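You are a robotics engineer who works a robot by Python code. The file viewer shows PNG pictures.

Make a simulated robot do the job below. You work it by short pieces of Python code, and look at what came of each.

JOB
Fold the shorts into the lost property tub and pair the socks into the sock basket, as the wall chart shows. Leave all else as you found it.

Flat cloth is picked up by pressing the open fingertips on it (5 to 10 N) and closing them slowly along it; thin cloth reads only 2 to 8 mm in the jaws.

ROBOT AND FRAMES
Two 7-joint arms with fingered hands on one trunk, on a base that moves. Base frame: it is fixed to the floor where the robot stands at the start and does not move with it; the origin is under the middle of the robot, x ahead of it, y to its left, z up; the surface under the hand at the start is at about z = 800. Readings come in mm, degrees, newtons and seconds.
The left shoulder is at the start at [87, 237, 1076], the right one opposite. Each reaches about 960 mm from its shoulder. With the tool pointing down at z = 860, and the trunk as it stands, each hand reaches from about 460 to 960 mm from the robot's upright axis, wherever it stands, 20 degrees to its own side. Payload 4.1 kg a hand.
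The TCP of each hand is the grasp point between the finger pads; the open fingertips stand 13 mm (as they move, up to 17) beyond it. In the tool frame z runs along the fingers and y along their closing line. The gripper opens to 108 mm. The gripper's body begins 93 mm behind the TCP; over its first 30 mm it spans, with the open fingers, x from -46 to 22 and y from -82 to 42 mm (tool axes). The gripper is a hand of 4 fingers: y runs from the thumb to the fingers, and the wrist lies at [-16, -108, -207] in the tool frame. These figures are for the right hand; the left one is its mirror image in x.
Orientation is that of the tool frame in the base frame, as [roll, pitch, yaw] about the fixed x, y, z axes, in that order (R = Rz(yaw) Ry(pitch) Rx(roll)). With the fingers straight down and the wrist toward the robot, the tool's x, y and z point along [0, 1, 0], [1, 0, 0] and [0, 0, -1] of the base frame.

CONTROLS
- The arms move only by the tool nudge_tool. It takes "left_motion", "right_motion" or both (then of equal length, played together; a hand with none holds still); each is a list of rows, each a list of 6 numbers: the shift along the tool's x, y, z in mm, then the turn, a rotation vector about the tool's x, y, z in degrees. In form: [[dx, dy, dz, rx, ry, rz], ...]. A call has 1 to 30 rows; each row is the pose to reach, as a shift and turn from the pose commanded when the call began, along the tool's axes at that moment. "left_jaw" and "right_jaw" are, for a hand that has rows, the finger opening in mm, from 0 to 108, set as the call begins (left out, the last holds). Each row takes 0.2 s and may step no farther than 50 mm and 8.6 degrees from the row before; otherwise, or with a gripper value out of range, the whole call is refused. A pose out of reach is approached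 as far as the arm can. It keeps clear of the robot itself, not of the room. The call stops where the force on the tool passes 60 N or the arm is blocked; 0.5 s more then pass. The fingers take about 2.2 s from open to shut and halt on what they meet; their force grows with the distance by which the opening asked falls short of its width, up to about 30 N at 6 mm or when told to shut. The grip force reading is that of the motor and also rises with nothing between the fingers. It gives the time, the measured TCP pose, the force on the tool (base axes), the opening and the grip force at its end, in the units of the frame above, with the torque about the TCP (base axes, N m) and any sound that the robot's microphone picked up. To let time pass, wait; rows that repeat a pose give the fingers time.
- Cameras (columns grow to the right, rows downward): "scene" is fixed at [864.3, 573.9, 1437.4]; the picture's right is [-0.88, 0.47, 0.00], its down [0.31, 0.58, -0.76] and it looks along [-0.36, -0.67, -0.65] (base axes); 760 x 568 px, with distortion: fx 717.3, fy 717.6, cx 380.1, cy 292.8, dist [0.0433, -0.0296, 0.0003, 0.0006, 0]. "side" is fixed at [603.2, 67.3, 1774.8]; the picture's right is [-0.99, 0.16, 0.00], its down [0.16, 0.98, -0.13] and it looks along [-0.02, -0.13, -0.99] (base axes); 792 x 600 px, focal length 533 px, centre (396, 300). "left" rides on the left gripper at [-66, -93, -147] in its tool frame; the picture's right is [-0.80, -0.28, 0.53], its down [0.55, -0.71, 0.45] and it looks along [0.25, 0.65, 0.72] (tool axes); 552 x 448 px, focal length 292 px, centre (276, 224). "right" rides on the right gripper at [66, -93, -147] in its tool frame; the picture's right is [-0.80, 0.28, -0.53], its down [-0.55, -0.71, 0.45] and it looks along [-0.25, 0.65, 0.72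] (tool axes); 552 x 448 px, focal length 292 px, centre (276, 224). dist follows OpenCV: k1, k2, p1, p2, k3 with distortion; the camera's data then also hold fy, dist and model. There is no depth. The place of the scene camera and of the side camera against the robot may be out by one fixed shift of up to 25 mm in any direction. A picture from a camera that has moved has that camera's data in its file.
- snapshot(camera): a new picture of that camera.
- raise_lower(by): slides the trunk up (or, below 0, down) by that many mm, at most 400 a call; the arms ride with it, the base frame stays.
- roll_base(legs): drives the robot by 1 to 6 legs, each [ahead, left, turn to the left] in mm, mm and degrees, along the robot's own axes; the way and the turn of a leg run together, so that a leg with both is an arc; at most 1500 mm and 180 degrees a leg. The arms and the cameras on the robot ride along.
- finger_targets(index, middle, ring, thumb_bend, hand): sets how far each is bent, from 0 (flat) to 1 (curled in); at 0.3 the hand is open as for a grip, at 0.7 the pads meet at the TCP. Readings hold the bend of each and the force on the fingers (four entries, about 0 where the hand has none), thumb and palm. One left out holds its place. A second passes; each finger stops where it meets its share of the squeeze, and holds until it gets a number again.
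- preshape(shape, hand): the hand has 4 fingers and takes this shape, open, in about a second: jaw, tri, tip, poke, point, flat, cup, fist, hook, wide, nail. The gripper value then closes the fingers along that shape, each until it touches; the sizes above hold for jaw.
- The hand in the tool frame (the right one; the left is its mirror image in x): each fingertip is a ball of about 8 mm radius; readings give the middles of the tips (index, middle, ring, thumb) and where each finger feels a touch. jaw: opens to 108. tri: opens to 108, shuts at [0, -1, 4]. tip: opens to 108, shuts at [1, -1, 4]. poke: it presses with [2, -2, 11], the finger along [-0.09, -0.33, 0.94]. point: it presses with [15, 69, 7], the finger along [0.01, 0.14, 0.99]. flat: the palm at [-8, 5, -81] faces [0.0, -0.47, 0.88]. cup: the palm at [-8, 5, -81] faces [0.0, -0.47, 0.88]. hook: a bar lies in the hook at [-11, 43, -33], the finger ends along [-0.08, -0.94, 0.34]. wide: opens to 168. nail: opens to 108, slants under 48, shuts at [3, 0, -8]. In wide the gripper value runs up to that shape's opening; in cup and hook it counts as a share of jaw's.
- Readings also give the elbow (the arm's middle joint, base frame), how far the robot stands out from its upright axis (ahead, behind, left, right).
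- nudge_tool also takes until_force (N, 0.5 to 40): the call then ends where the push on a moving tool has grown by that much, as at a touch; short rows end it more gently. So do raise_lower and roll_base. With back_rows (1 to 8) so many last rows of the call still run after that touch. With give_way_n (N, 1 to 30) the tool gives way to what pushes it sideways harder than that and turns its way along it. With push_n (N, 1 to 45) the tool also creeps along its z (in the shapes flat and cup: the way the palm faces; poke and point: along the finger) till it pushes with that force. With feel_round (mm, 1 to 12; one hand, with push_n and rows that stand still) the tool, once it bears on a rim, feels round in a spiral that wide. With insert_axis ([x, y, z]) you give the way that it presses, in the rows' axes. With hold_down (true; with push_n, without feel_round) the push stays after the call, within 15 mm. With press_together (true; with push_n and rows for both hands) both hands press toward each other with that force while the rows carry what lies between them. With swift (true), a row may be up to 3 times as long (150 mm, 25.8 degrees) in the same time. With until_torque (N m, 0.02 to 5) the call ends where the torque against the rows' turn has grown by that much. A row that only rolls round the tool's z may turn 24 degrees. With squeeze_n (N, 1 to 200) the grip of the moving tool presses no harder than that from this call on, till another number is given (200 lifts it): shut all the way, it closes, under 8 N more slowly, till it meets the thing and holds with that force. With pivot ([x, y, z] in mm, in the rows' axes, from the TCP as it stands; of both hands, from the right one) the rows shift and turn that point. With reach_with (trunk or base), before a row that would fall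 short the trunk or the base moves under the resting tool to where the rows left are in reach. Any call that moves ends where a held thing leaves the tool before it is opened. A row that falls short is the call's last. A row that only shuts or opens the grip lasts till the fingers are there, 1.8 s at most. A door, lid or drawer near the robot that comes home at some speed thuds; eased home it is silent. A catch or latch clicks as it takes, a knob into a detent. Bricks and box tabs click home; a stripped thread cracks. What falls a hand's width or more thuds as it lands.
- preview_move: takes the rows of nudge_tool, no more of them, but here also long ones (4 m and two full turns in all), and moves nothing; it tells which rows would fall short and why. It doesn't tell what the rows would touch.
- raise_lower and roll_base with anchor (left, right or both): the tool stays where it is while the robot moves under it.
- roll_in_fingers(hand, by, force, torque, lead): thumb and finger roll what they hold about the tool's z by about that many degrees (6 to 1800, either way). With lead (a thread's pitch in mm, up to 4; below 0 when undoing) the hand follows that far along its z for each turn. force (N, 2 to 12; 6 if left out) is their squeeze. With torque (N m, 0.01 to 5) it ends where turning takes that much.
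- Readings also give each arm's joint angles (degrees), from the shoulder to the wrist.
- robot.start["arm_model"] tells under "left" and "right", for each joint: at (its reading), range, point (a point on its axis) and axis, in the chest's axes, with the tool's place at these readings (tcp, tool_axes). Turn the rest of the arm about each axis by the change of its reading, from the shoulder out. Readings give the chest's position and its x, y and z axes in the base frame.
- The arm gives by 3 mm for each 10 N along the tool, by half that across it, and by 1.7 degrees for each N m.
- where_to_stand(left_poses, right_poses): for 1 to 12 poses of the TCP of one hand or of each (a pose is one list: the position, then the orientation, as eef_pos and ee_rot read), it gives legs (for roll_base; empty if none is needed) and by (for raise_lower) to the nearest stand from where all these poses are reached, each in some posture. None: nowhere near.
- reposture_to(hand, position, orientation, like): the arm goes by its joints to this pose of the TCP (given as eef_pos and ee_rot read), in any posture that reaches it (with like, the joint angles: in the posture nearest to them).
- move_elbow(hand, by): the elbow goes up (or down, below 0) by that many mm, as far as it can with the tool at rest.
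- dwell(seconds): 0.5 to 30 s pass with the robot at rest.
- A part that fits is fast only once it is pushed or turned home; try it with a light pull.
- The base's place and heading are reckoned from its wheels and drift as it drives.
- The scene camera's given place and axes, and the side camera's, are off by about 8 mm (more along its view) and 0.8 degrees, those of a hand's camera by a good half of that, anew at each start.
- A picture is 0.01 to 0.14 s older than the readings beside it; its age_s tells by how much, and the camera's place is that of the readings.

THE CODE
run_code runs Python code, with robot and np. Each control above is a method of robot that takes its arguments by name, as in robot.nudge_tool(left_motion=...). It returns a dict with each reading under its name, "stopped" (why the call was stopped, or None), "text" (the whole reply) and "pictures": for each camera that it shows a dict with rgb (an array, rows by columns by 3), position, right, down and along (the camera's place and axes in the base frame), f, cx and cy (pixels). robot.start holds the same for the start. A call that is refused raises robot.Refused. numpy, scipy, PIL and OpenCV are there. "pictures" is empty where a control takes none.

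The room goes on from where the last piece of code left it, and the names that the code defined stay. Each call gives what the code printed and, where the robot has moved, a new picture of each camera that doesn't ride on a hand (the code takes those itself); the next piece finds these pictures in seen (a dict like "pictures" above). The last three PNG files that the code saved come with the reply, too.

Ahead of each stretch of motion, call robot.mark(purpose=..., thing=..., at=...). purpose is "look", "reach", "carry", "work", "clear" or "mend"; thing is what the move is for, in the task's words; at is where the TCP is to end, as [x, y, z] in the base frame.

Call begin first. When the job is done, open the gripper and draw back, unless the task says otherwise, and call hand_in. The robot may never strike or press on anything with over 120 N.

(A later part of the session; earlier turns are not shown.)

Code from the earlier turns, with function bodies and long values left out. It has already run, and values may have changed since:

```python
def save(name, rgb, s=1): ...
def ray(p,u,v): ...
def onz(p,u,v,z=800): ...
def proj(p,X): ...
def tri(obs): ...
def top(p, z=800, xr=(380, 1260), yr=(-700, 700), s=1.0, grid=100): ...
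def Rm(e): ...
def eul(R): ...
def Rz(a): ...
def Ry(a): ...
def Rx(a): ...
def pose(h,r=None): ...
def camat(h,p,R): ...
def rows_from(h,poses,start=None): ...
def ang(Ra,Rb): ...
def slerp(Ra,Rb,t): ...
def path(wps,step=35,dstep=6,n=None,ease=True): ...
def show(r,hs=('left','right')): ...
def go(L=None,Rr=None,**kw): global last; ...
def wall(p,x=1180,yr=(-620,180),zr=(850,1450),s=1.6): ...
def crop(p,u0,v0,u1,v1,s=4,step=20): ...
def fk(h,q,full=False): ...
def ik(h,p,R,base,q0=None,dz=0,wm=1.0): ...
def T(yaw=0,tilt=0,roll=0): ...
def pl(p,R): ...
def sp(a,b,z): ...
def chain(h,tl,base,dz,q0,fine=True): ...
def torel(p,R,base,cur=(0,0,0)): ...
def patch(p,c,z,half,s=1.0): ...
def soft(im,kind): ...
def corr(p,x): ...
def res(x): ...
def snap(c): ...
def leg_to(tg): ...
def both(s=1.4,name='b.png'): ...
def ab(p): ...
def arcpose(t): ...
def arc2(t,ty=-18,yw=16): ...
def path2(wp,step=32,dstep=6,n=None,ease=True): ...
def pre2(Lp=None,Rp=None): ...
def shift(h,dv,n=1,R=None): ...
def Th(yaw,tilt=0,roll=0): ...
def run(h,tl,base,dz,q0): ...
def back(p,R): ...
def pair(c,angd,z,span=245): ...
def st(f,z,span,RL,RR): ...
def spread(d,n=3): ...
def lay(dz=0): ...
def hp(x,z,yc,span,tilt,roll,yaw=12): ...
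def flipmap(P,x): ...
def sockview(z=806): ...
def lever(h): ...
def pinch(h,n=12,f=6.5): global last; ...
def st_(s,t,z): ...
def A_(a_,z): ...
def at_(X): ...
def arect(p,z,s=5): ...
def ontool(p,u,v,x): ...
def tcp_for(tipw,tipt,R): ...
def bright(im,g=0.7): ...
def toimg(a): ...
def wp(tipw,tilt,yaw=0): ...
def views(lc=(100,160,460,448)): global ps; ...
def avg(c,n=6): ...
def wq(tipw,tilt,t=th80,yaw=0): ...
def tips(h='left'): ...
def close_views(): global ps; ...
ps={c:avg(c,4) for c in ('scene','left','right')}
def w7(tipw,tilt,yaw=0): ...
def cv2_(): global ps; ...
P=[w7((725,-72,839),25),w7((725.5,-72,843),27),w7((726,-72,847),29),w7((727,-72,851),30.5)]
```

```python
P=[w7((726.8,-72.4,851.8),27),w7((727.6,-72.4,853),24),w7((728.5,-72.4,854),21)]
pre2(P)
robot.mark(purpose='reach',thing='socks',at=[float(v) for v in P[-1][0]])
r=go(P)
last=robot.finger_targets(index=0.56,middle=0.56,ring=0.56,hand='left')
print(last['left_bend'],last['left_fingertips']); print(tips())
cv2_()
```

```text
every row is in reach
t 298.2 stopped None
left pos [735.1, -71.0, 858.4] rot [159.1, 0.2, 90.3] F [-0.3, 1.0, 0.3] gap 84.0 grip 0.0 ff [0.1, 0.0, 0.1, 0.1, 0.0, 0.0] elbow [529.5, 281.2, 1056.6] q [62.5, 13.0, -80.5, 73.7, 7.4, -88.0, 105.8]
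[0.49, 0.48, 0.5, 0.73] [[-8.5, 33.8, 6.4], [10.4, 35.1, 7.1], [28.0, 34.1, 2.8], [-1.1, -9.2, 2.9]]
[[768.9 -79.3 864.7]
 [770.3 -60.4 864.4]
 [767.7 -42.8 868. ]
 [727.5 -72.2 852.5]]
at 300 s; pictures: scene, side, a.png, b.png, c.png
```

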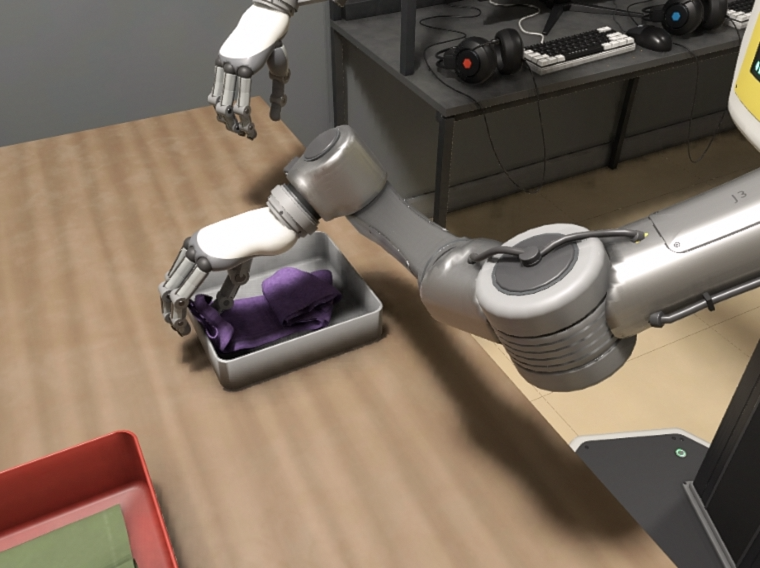

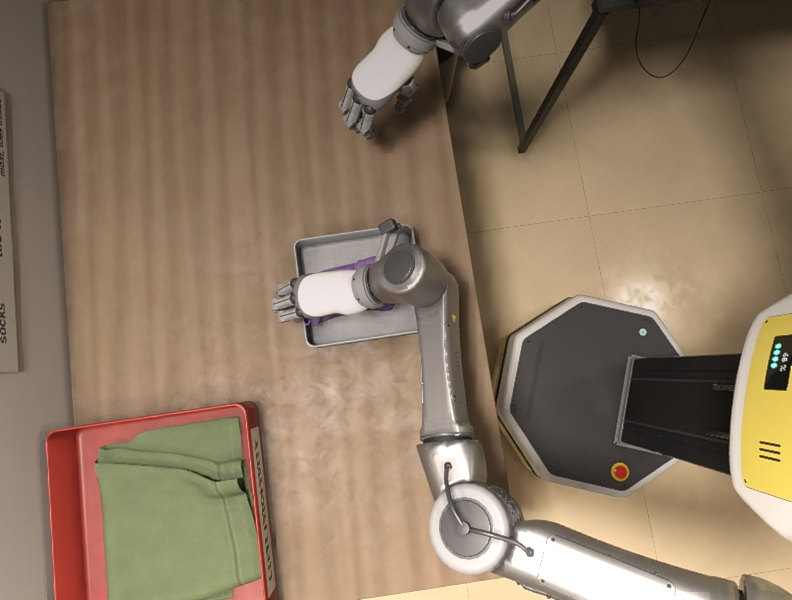

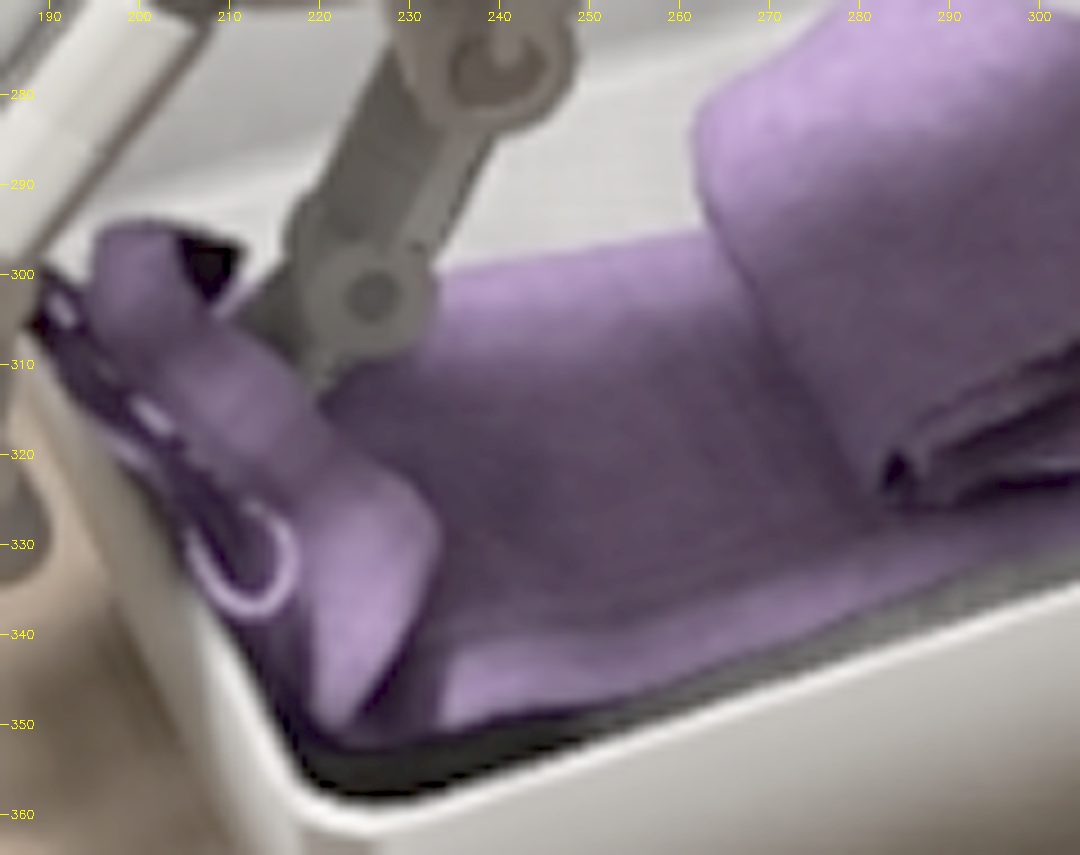

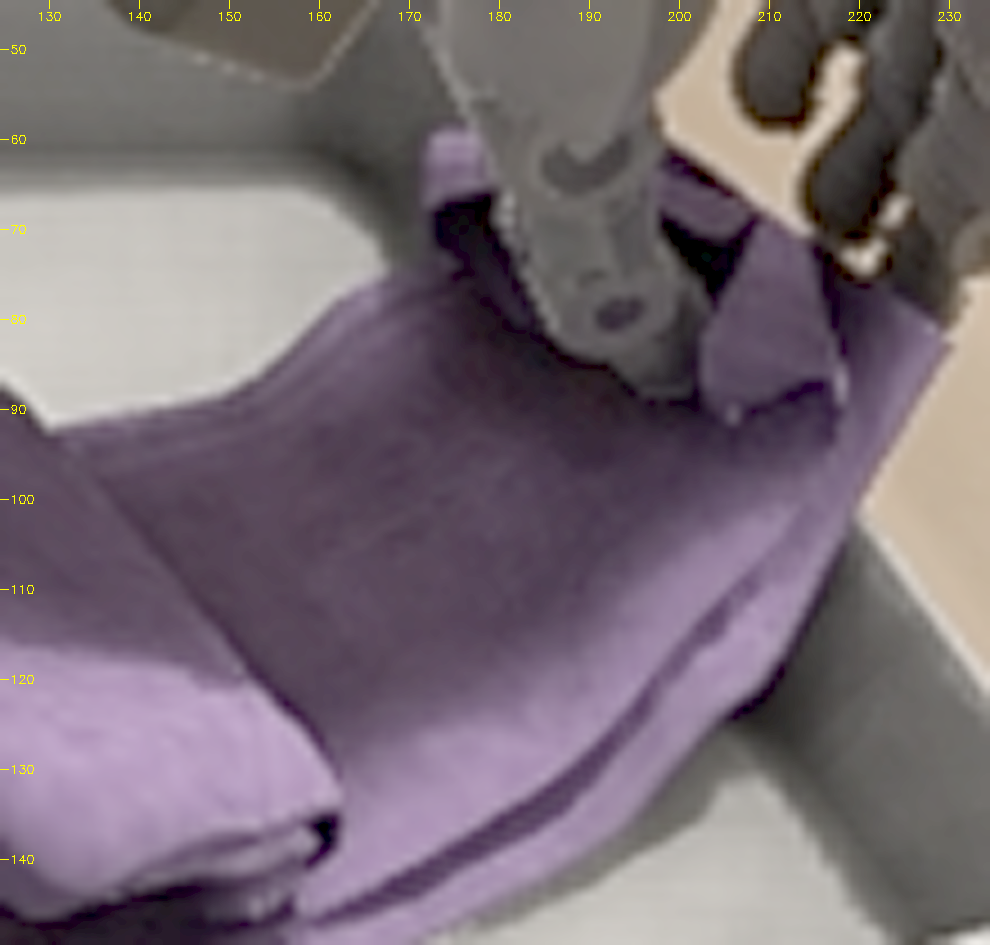

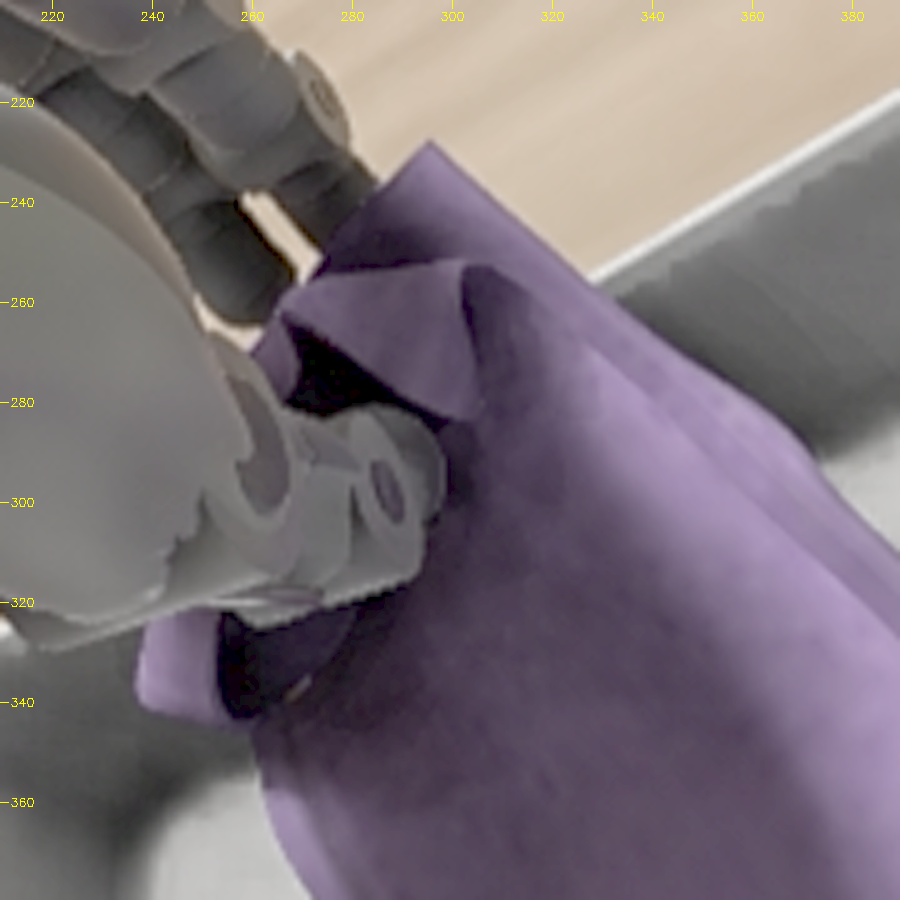

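```python
robot.mark(purpose='reach',thing='socks',at=[float(v) for v in pose('left')[0]])
last=robot.finger_targets(index=0.85,middle=0.85,ring=0.8,thumb_bend=0.76,hand='left')
print(last['left_bend'],last['left_fingertips'],last['left_finger forces'],last['left_finger_force'],last['left_finger_gap'],last['left_contact_force']); print(tips())
cv2_()
```

```text
[0.73, 0.76, 0.8, 0.68] [[-8.9, 2.6, -0.9], [10.9, -1.8, -9.2], [26.9, -12.9, -21.2], [-1.3, -11.6, 3.5]] [0.1, 0.1, 0.0, 0.1, 0.0, 0.0] 0.0 1.8 [0.1, 0.1, 0.4]
[[737.2 -79.9 860.3]
 [730.  -60.1 866.4]
 [715.2 -44.2 873.6]
 [725.4 -72.4 851.1]]
at 302 s; pictures: scene, side, a.png, b.png, c.png
```

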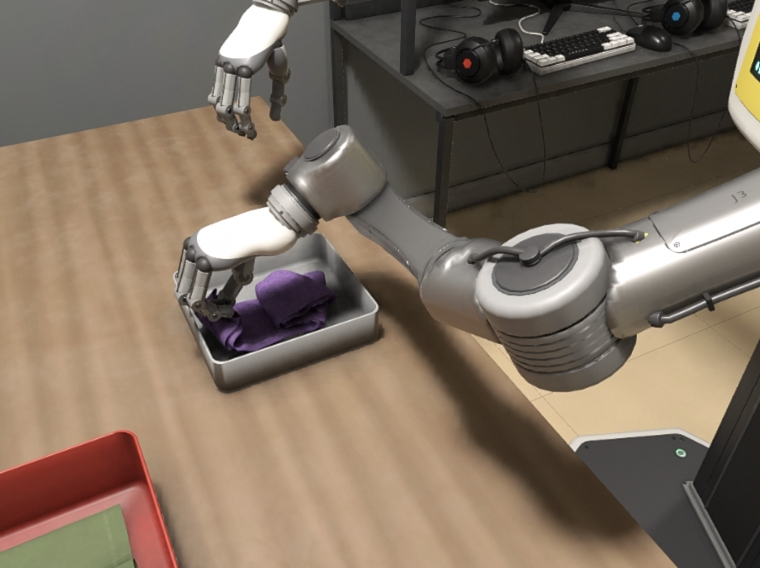

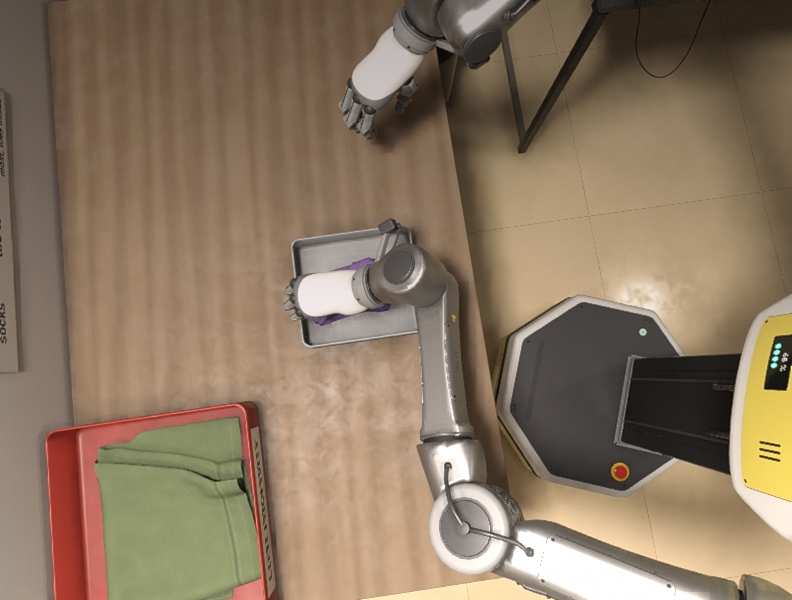

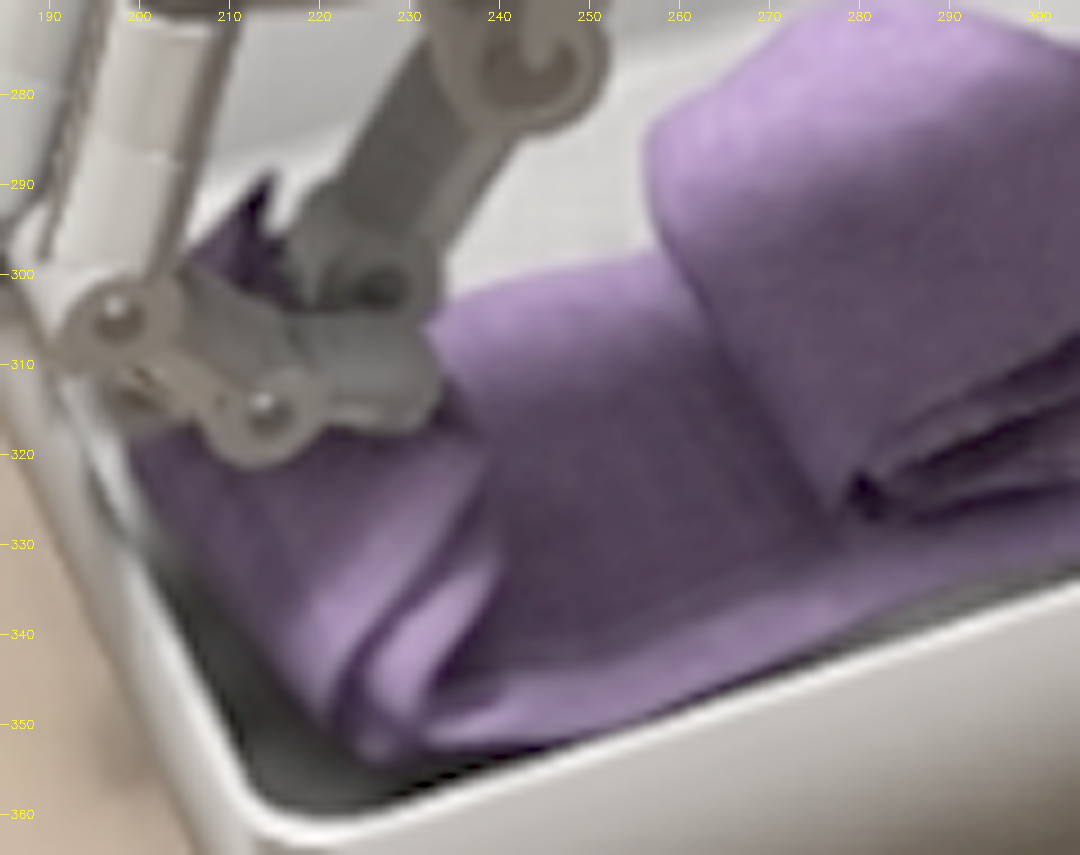

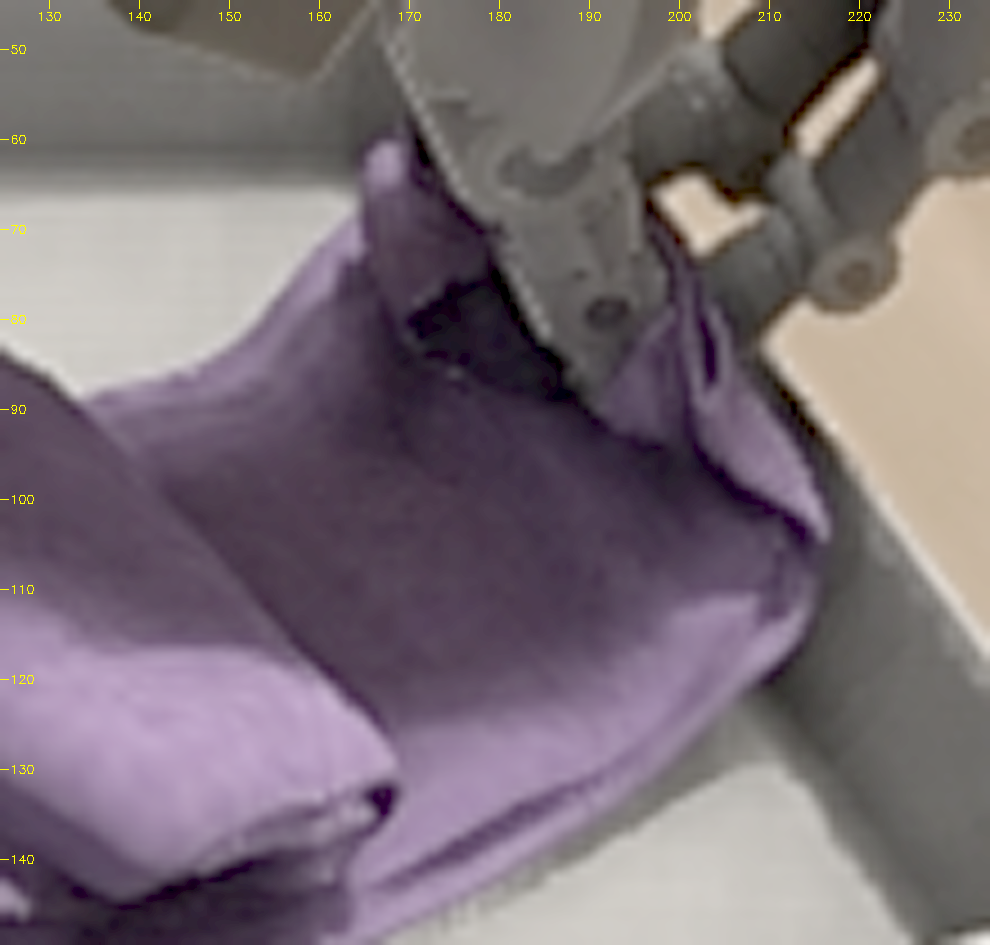

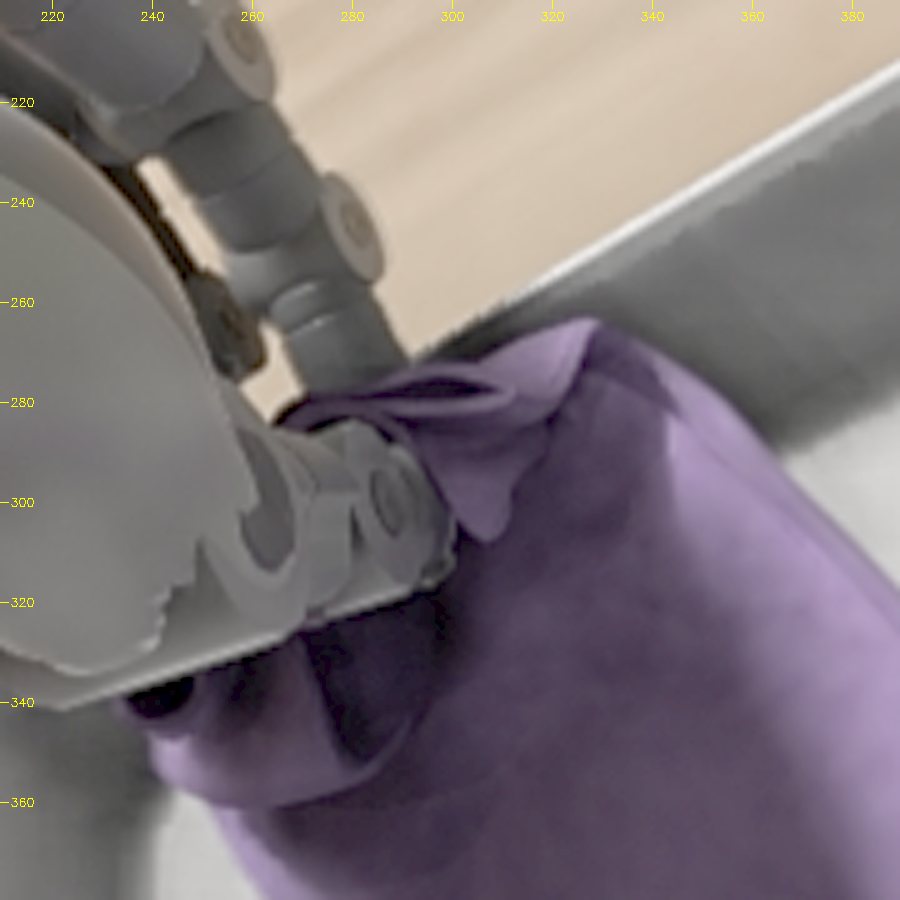

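```python
def wt(p,t,yaw=0): return (np.array(p,float),T(yaw,t))
WA=[wt((728,-73,874),24),wt((705,-78,892),27),wt((672,-84,900),30),wt((645,-88,897),32)]
WB=[wt((615,-90,885),34),wt((598,-91,873),35),wt((591,-91,865),35)]
PA=path([pose('left')]+WA,step=12,dstep=3); PB=path([WA[-1]]+WB,step=10,dstep=3)
pre2(PA+PB)
robot.mark(purpose='work',thing='socks',at=[591,-91,865])
r=go(PA)
print(last['left_bend'],last['left_fingertips'])
def cv3():
    global ps
    ps={c:avg(c,4) for c in ('scene','left','right')}
    bright(toimg(crop(ps['scene'],175,225,375,370,s=6,step=20)),0.6).save('a.png')
    bright(toimg(crop(ps['right'],50,20,260,190,s=5,step=20)),0.55).save('b.png')
    bright(toimg(crop(ps['left'],190,170,470,448,s=3,step=20)),0.55).save('c.png')
cv3()
```

```text
every row is in reach
t 304.6 stopped None
left pos [644.2, -86.6, 897.3] rot [147.9, -0.2, 89.9] F [-0.1, -0.5, 0.3] gap 2.6 grip 0.0 ff [0.0, 0.0, 0.0, 0.0, 0.0, 0.0] elbow [516.2, 259.0, 1047.3] q [62.4, 8.8, -85.9, 84.2, -2.3, -105.6, 110.2]
[0.76, 0.82, 0.8, 0.67] [[-6.3, -2.0, -7.3], [9.8, -9.7, -24.0], [26.9, -12.9, -21.2], [0.1, -13.9, 4.8]]
at 305 s; pictures: scene, side, a.png, b.png, c.png
```

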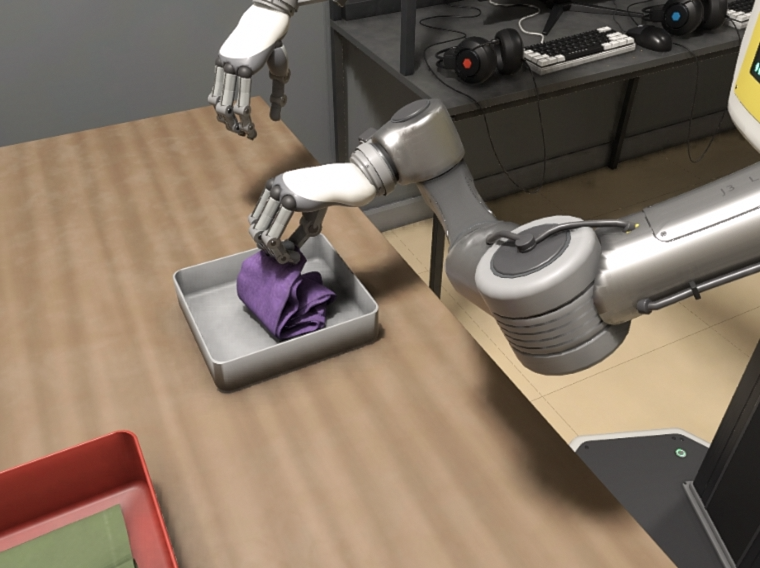

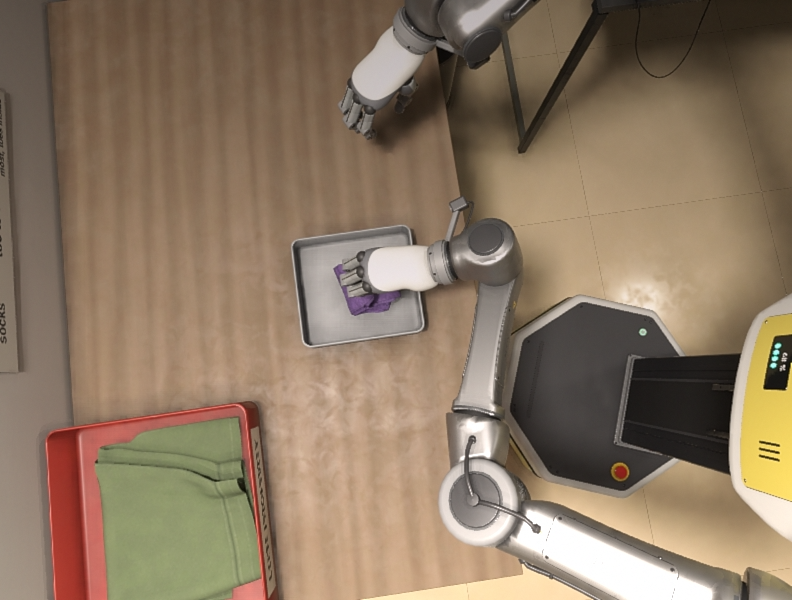

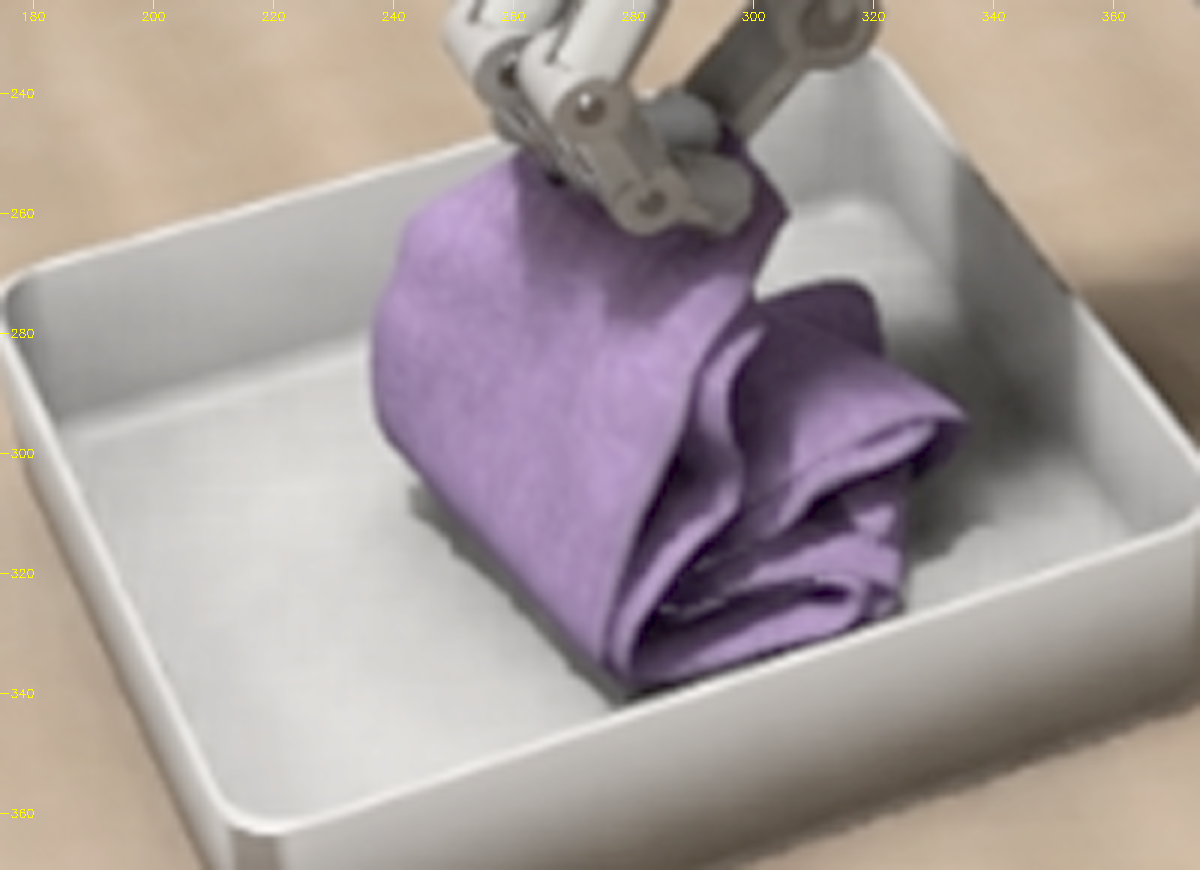

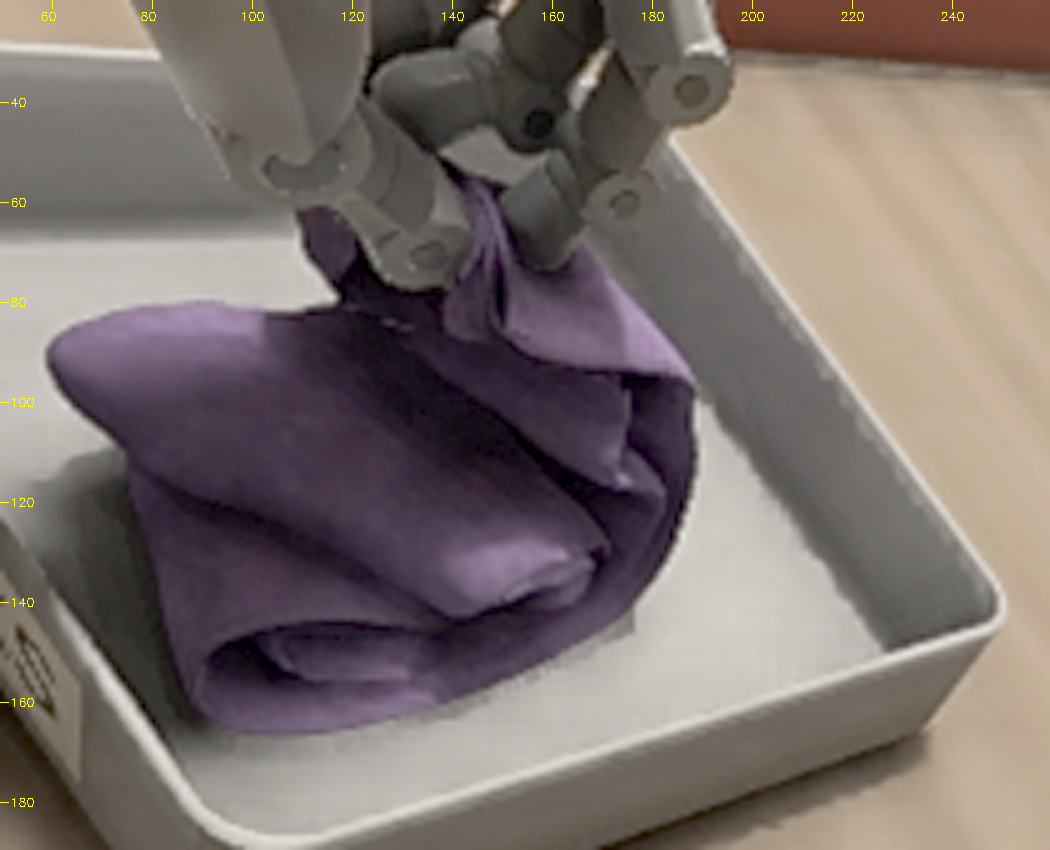

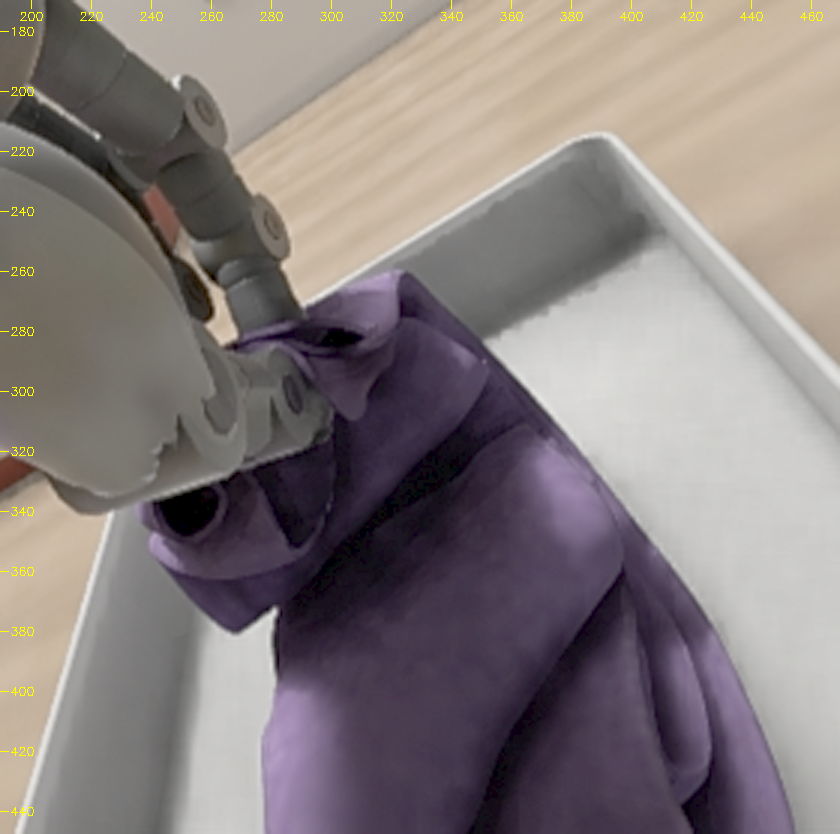

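```python
WB=[wt((615,-90,887),34),wt((598,-92,876),35),wt((591,-93,868),35)]
PB=path([pose('left')]+WB,step=11,dstep=3)
pre2(PB)
robot.mark(purpose='work',thing='socks',at=[591,-93,868])
r=go(PB)
print(last['left_bend'],last['left_fingertips']); print(tips())
cv3()
```

```text
every row is in reach
t 306.5 stopped None
left pos [591.7, -94.8, 869.7] rot [144.8, 0.1, 89.9] F [-0.3, 0.2, -0.8] gap 2.6 grip 0.1 ff [0.0, 0.1, 0.0, 0.1, 0.1, 0.1] elbow [486.0, 243.8, 1022.1] q [59.3, 3.7, -90.8, 82.5, -6.6, -110.3, 114.1]
[0.76, 0.82, 0.8, 0.67] [[-6.3, -2.0, -7.3], [9.8, -9.7, -24.0], [26.9, -12.9, -21.2], [0.1, -13.9, 4.8]]
[[ 585.8 -101.1  874.5]
 [ 570.   -84.9  883.7]
 [ 569.   -67.8  879.5]
 [ 583.1  -94.7  857.8]]
at 308 s; pictures: scene, side, a.png, b.png, c.png
```

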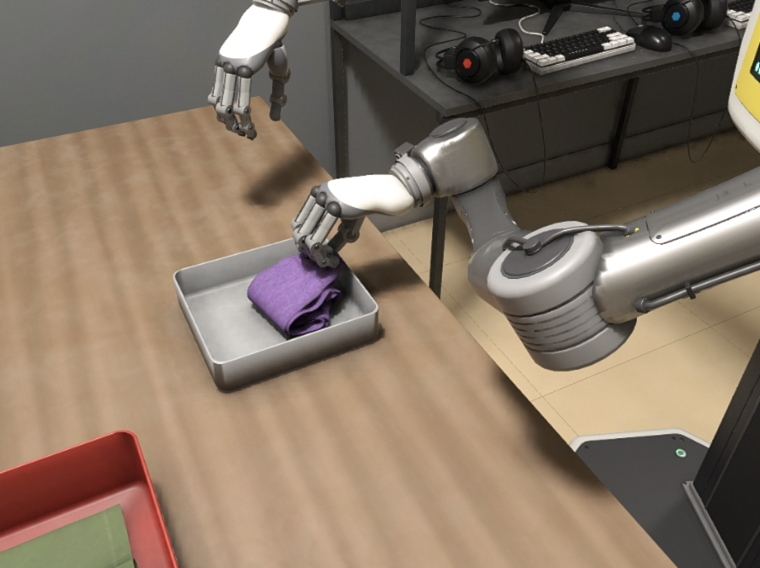

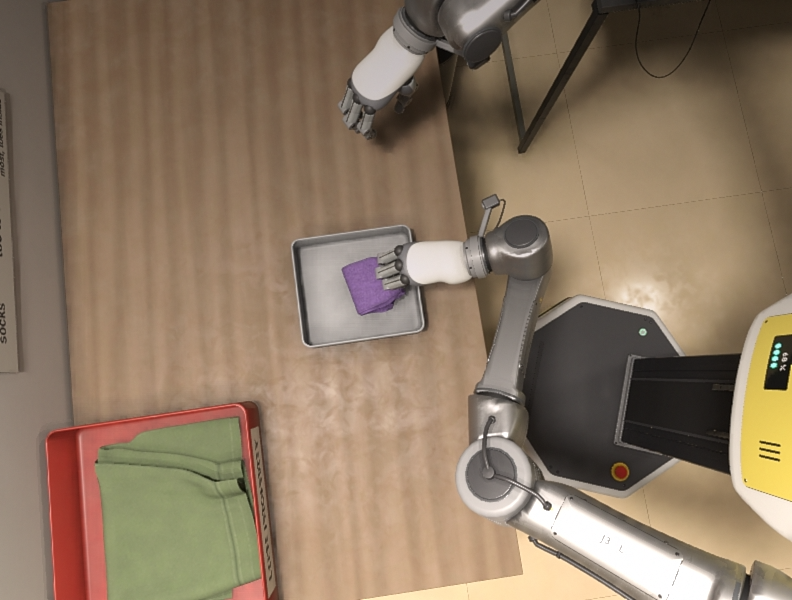

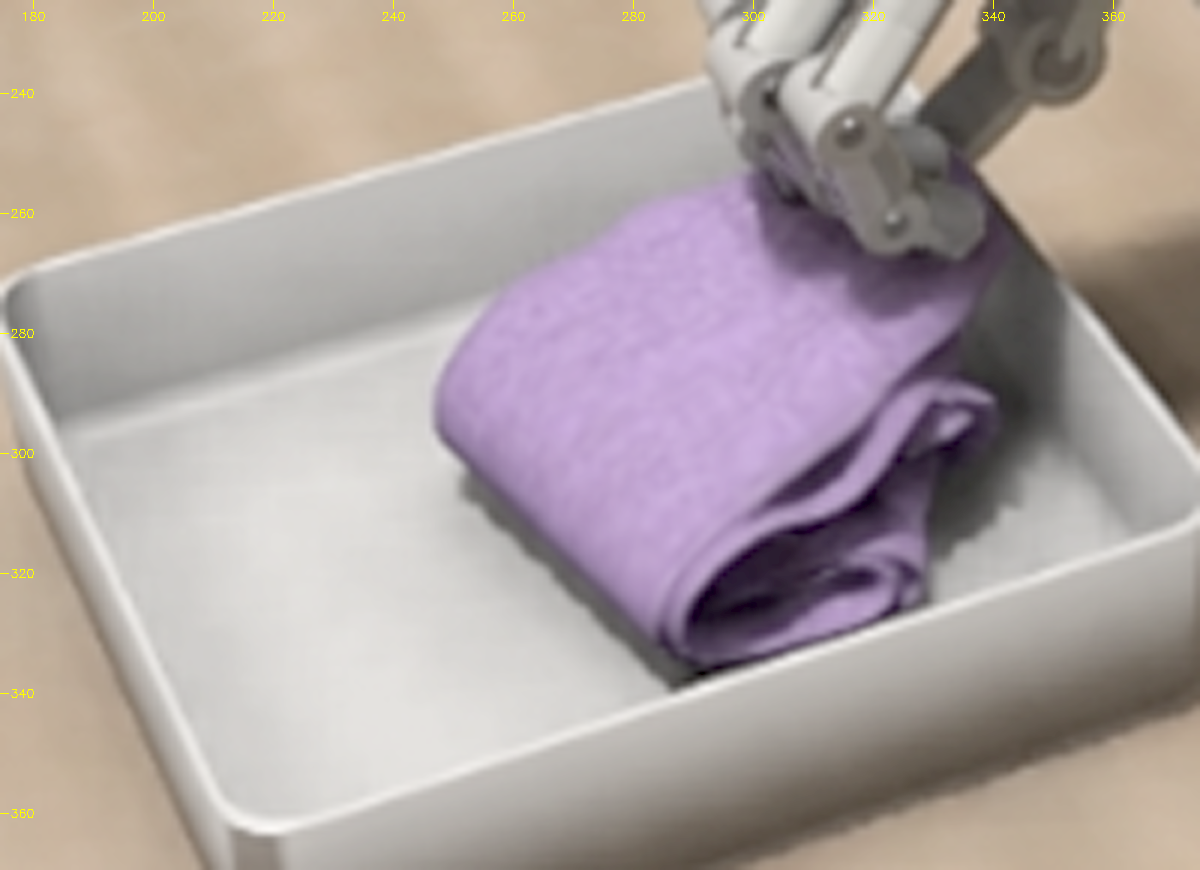

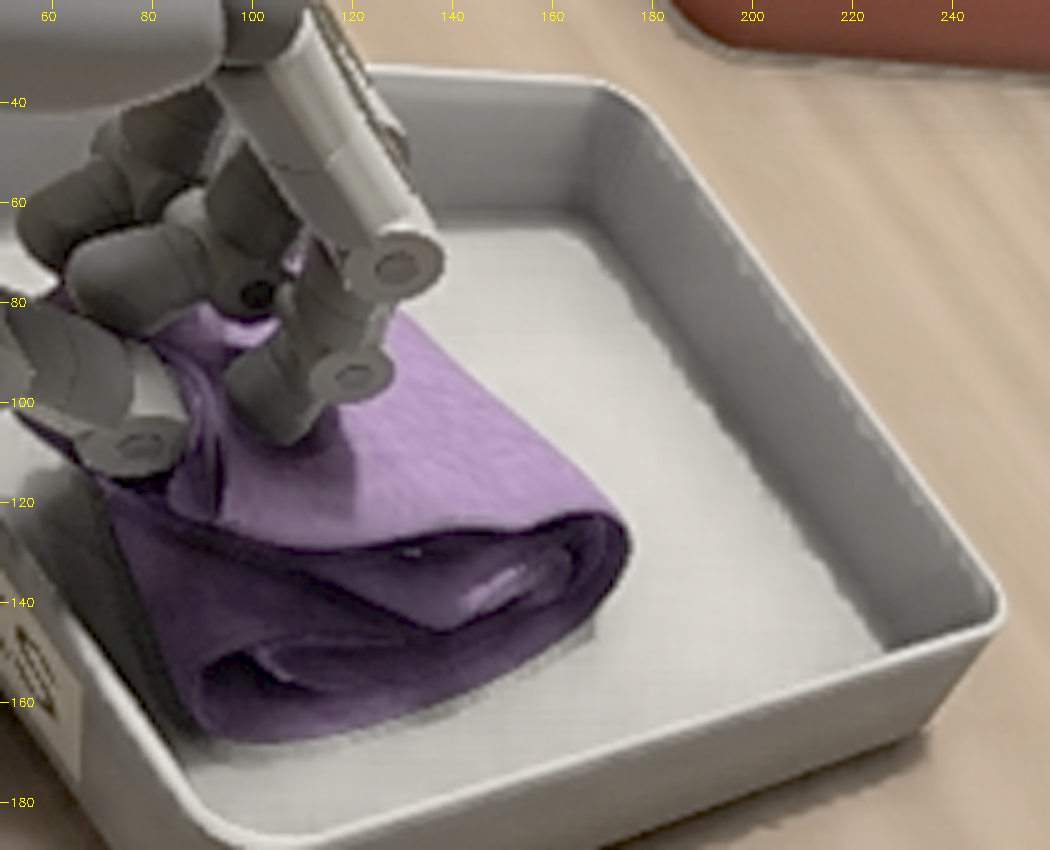

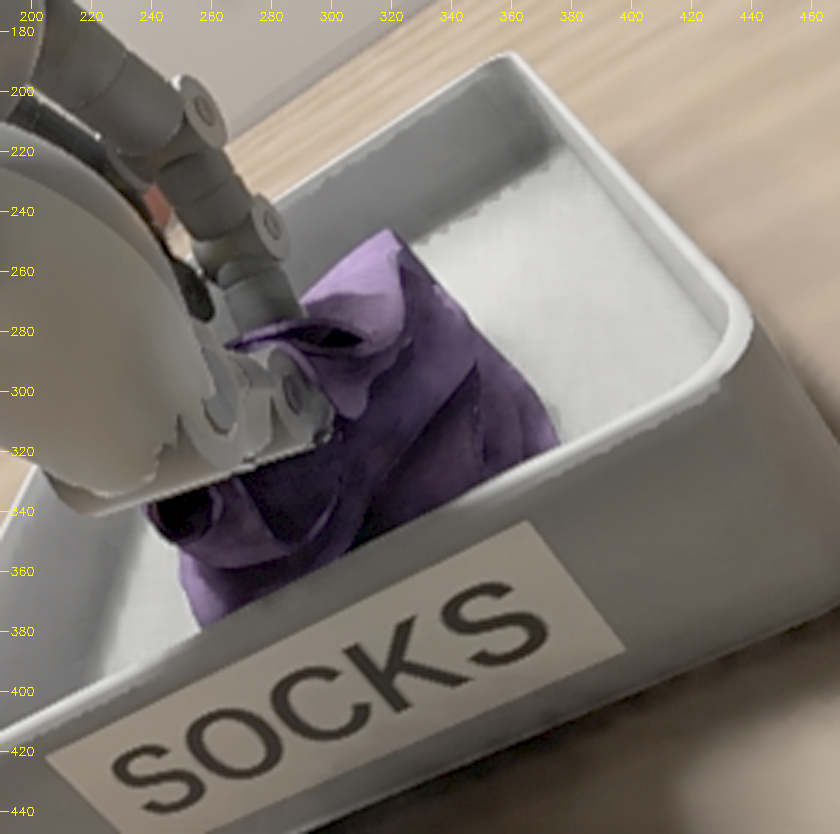

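```python
for z in (849,):
    print('near rim',[np.round(onz(ps['left'],u,v,z),1) for u,v in ((260,380),(340,337),(400,305))],[np.round(onz(ps['right'],u,v,z),1) for u,v in ((60,138),(80,168))],[np.round(onz(ps['scene'],u,v,z),1) for u,v in ((360,282),(370,297))])
    print('far rim',[np.round(onz(ps['left'],u,v,z),1) for u,v in ((300,222),(340,198))],[np.round(onz(ps['right'],u,v,z),1) for u,v in ((200,72),(230,112))],[np.round(onz(ps['scene'],u,v,z),1) for u,v in ((186,300),(203,340))])
sd=avg('side',4)
toimg(top(sd,z=849,xr=(500,800),yr=(-230,50),s=3,grid=20)).save('a.png')
toimg(top(robot.start['pictures']['side'],z=849,xr=(500,800),yr=(-230,50),s=3,grid=20)).save('b.png')
```

```text
near rim [array([545.2, -74.3, 849. ]), array([ 545.6, -121.7,  849. ]), array([ 545.7, -152.7,  849. ])] [array([ 543.9, -113.5,  849. ]), array([ 542.6, -146.4,  849. ])] [array([541.4, -50.4, 849. ]), array([543.8, -18.1, 849. ])]
far rim [array([ 755.8, -100.1,  849. ]), array([ 746.1, -153.2,  849. ])] [array([748.7, -53.5, 849. ]), array([ 747.8, -123.5,  849. ])] [array([ 748. , -118.4,  849. ]), array([751.5, -39.7, 849. ])]
at 311 s; pictures: a.png, b.png
```

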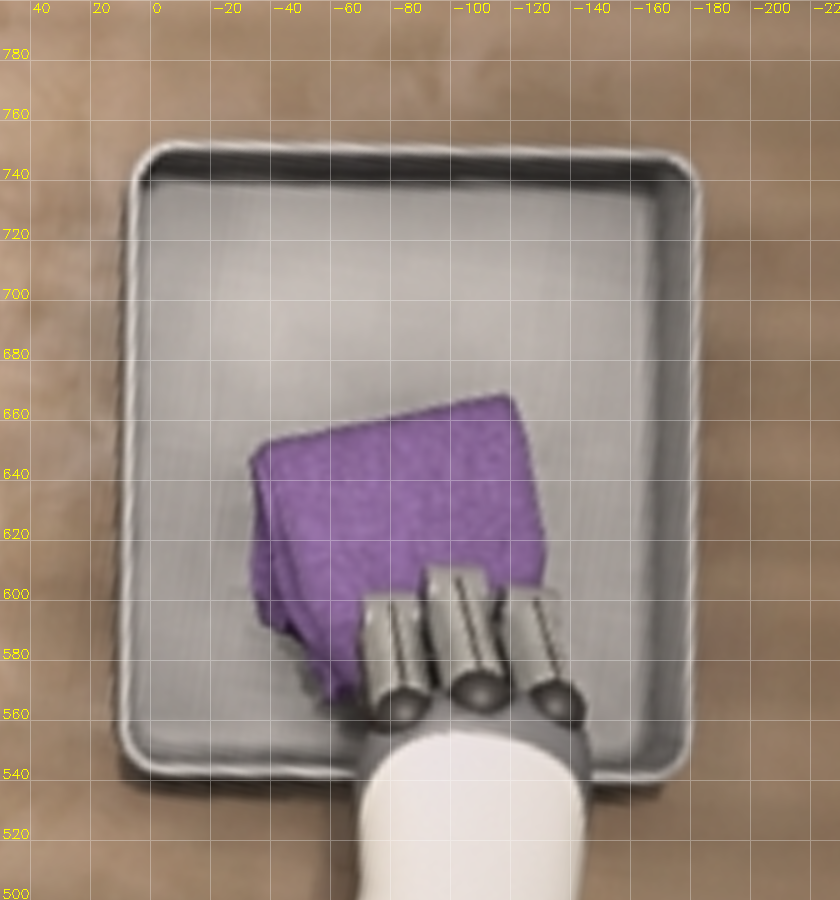

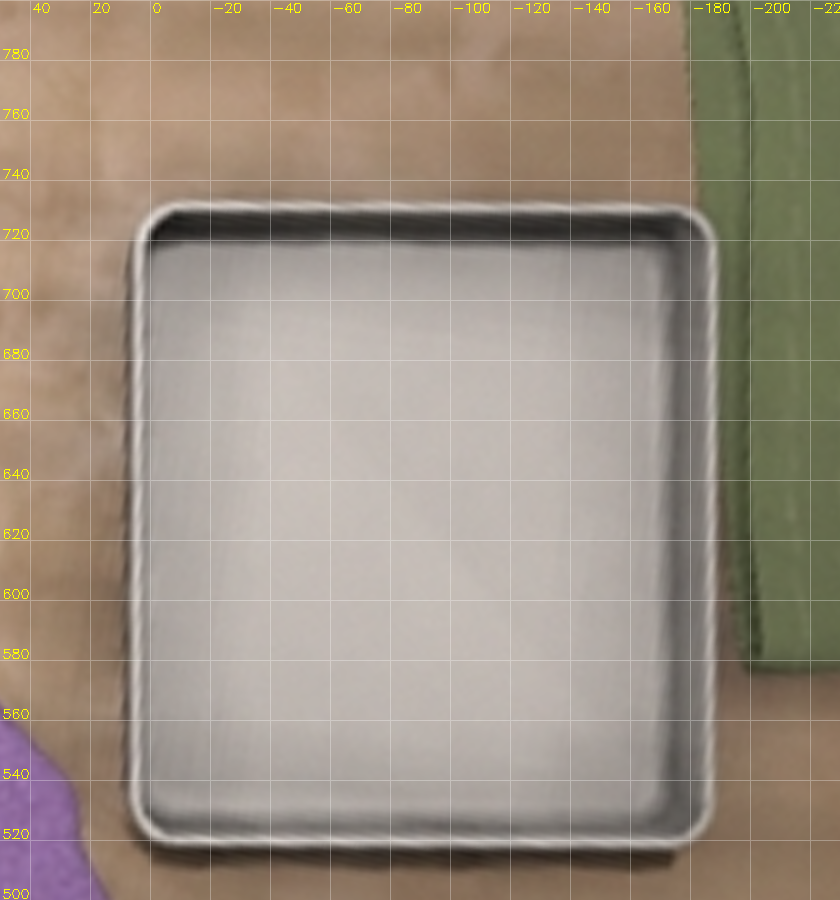

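```python
robot.mark(purpose='clear',thing='socks',at=[float(v) for v in pose('left')[0]])
last=robot.finger_targets(index=0.75,middle=0.8,ring=0.8,thumb_bend=0.5,hand='left')
print(last['left_bend'],last['left_fingertips'],last['left_contact_force']); print(tips())
cv3()
```

```text
[0.75, 0.8, 0.8, 0.55] [[-6.5, -4.5, -3.9], [10.5, -9.8, -17.7], [26.9, -12.9, -21.2], [3.3, -35.0, 2.9]] [1.0, 0.8, 0.6]
[[ 585.9 -101.3  870.2]
 [ 573.6  -84.2  878.4]
 [ 569.1  -67.8  879.4]
 [ 564.8  -91.5  847.1]]
at 312 s; pictures: scene, side, a.png, b.png, c.png
```

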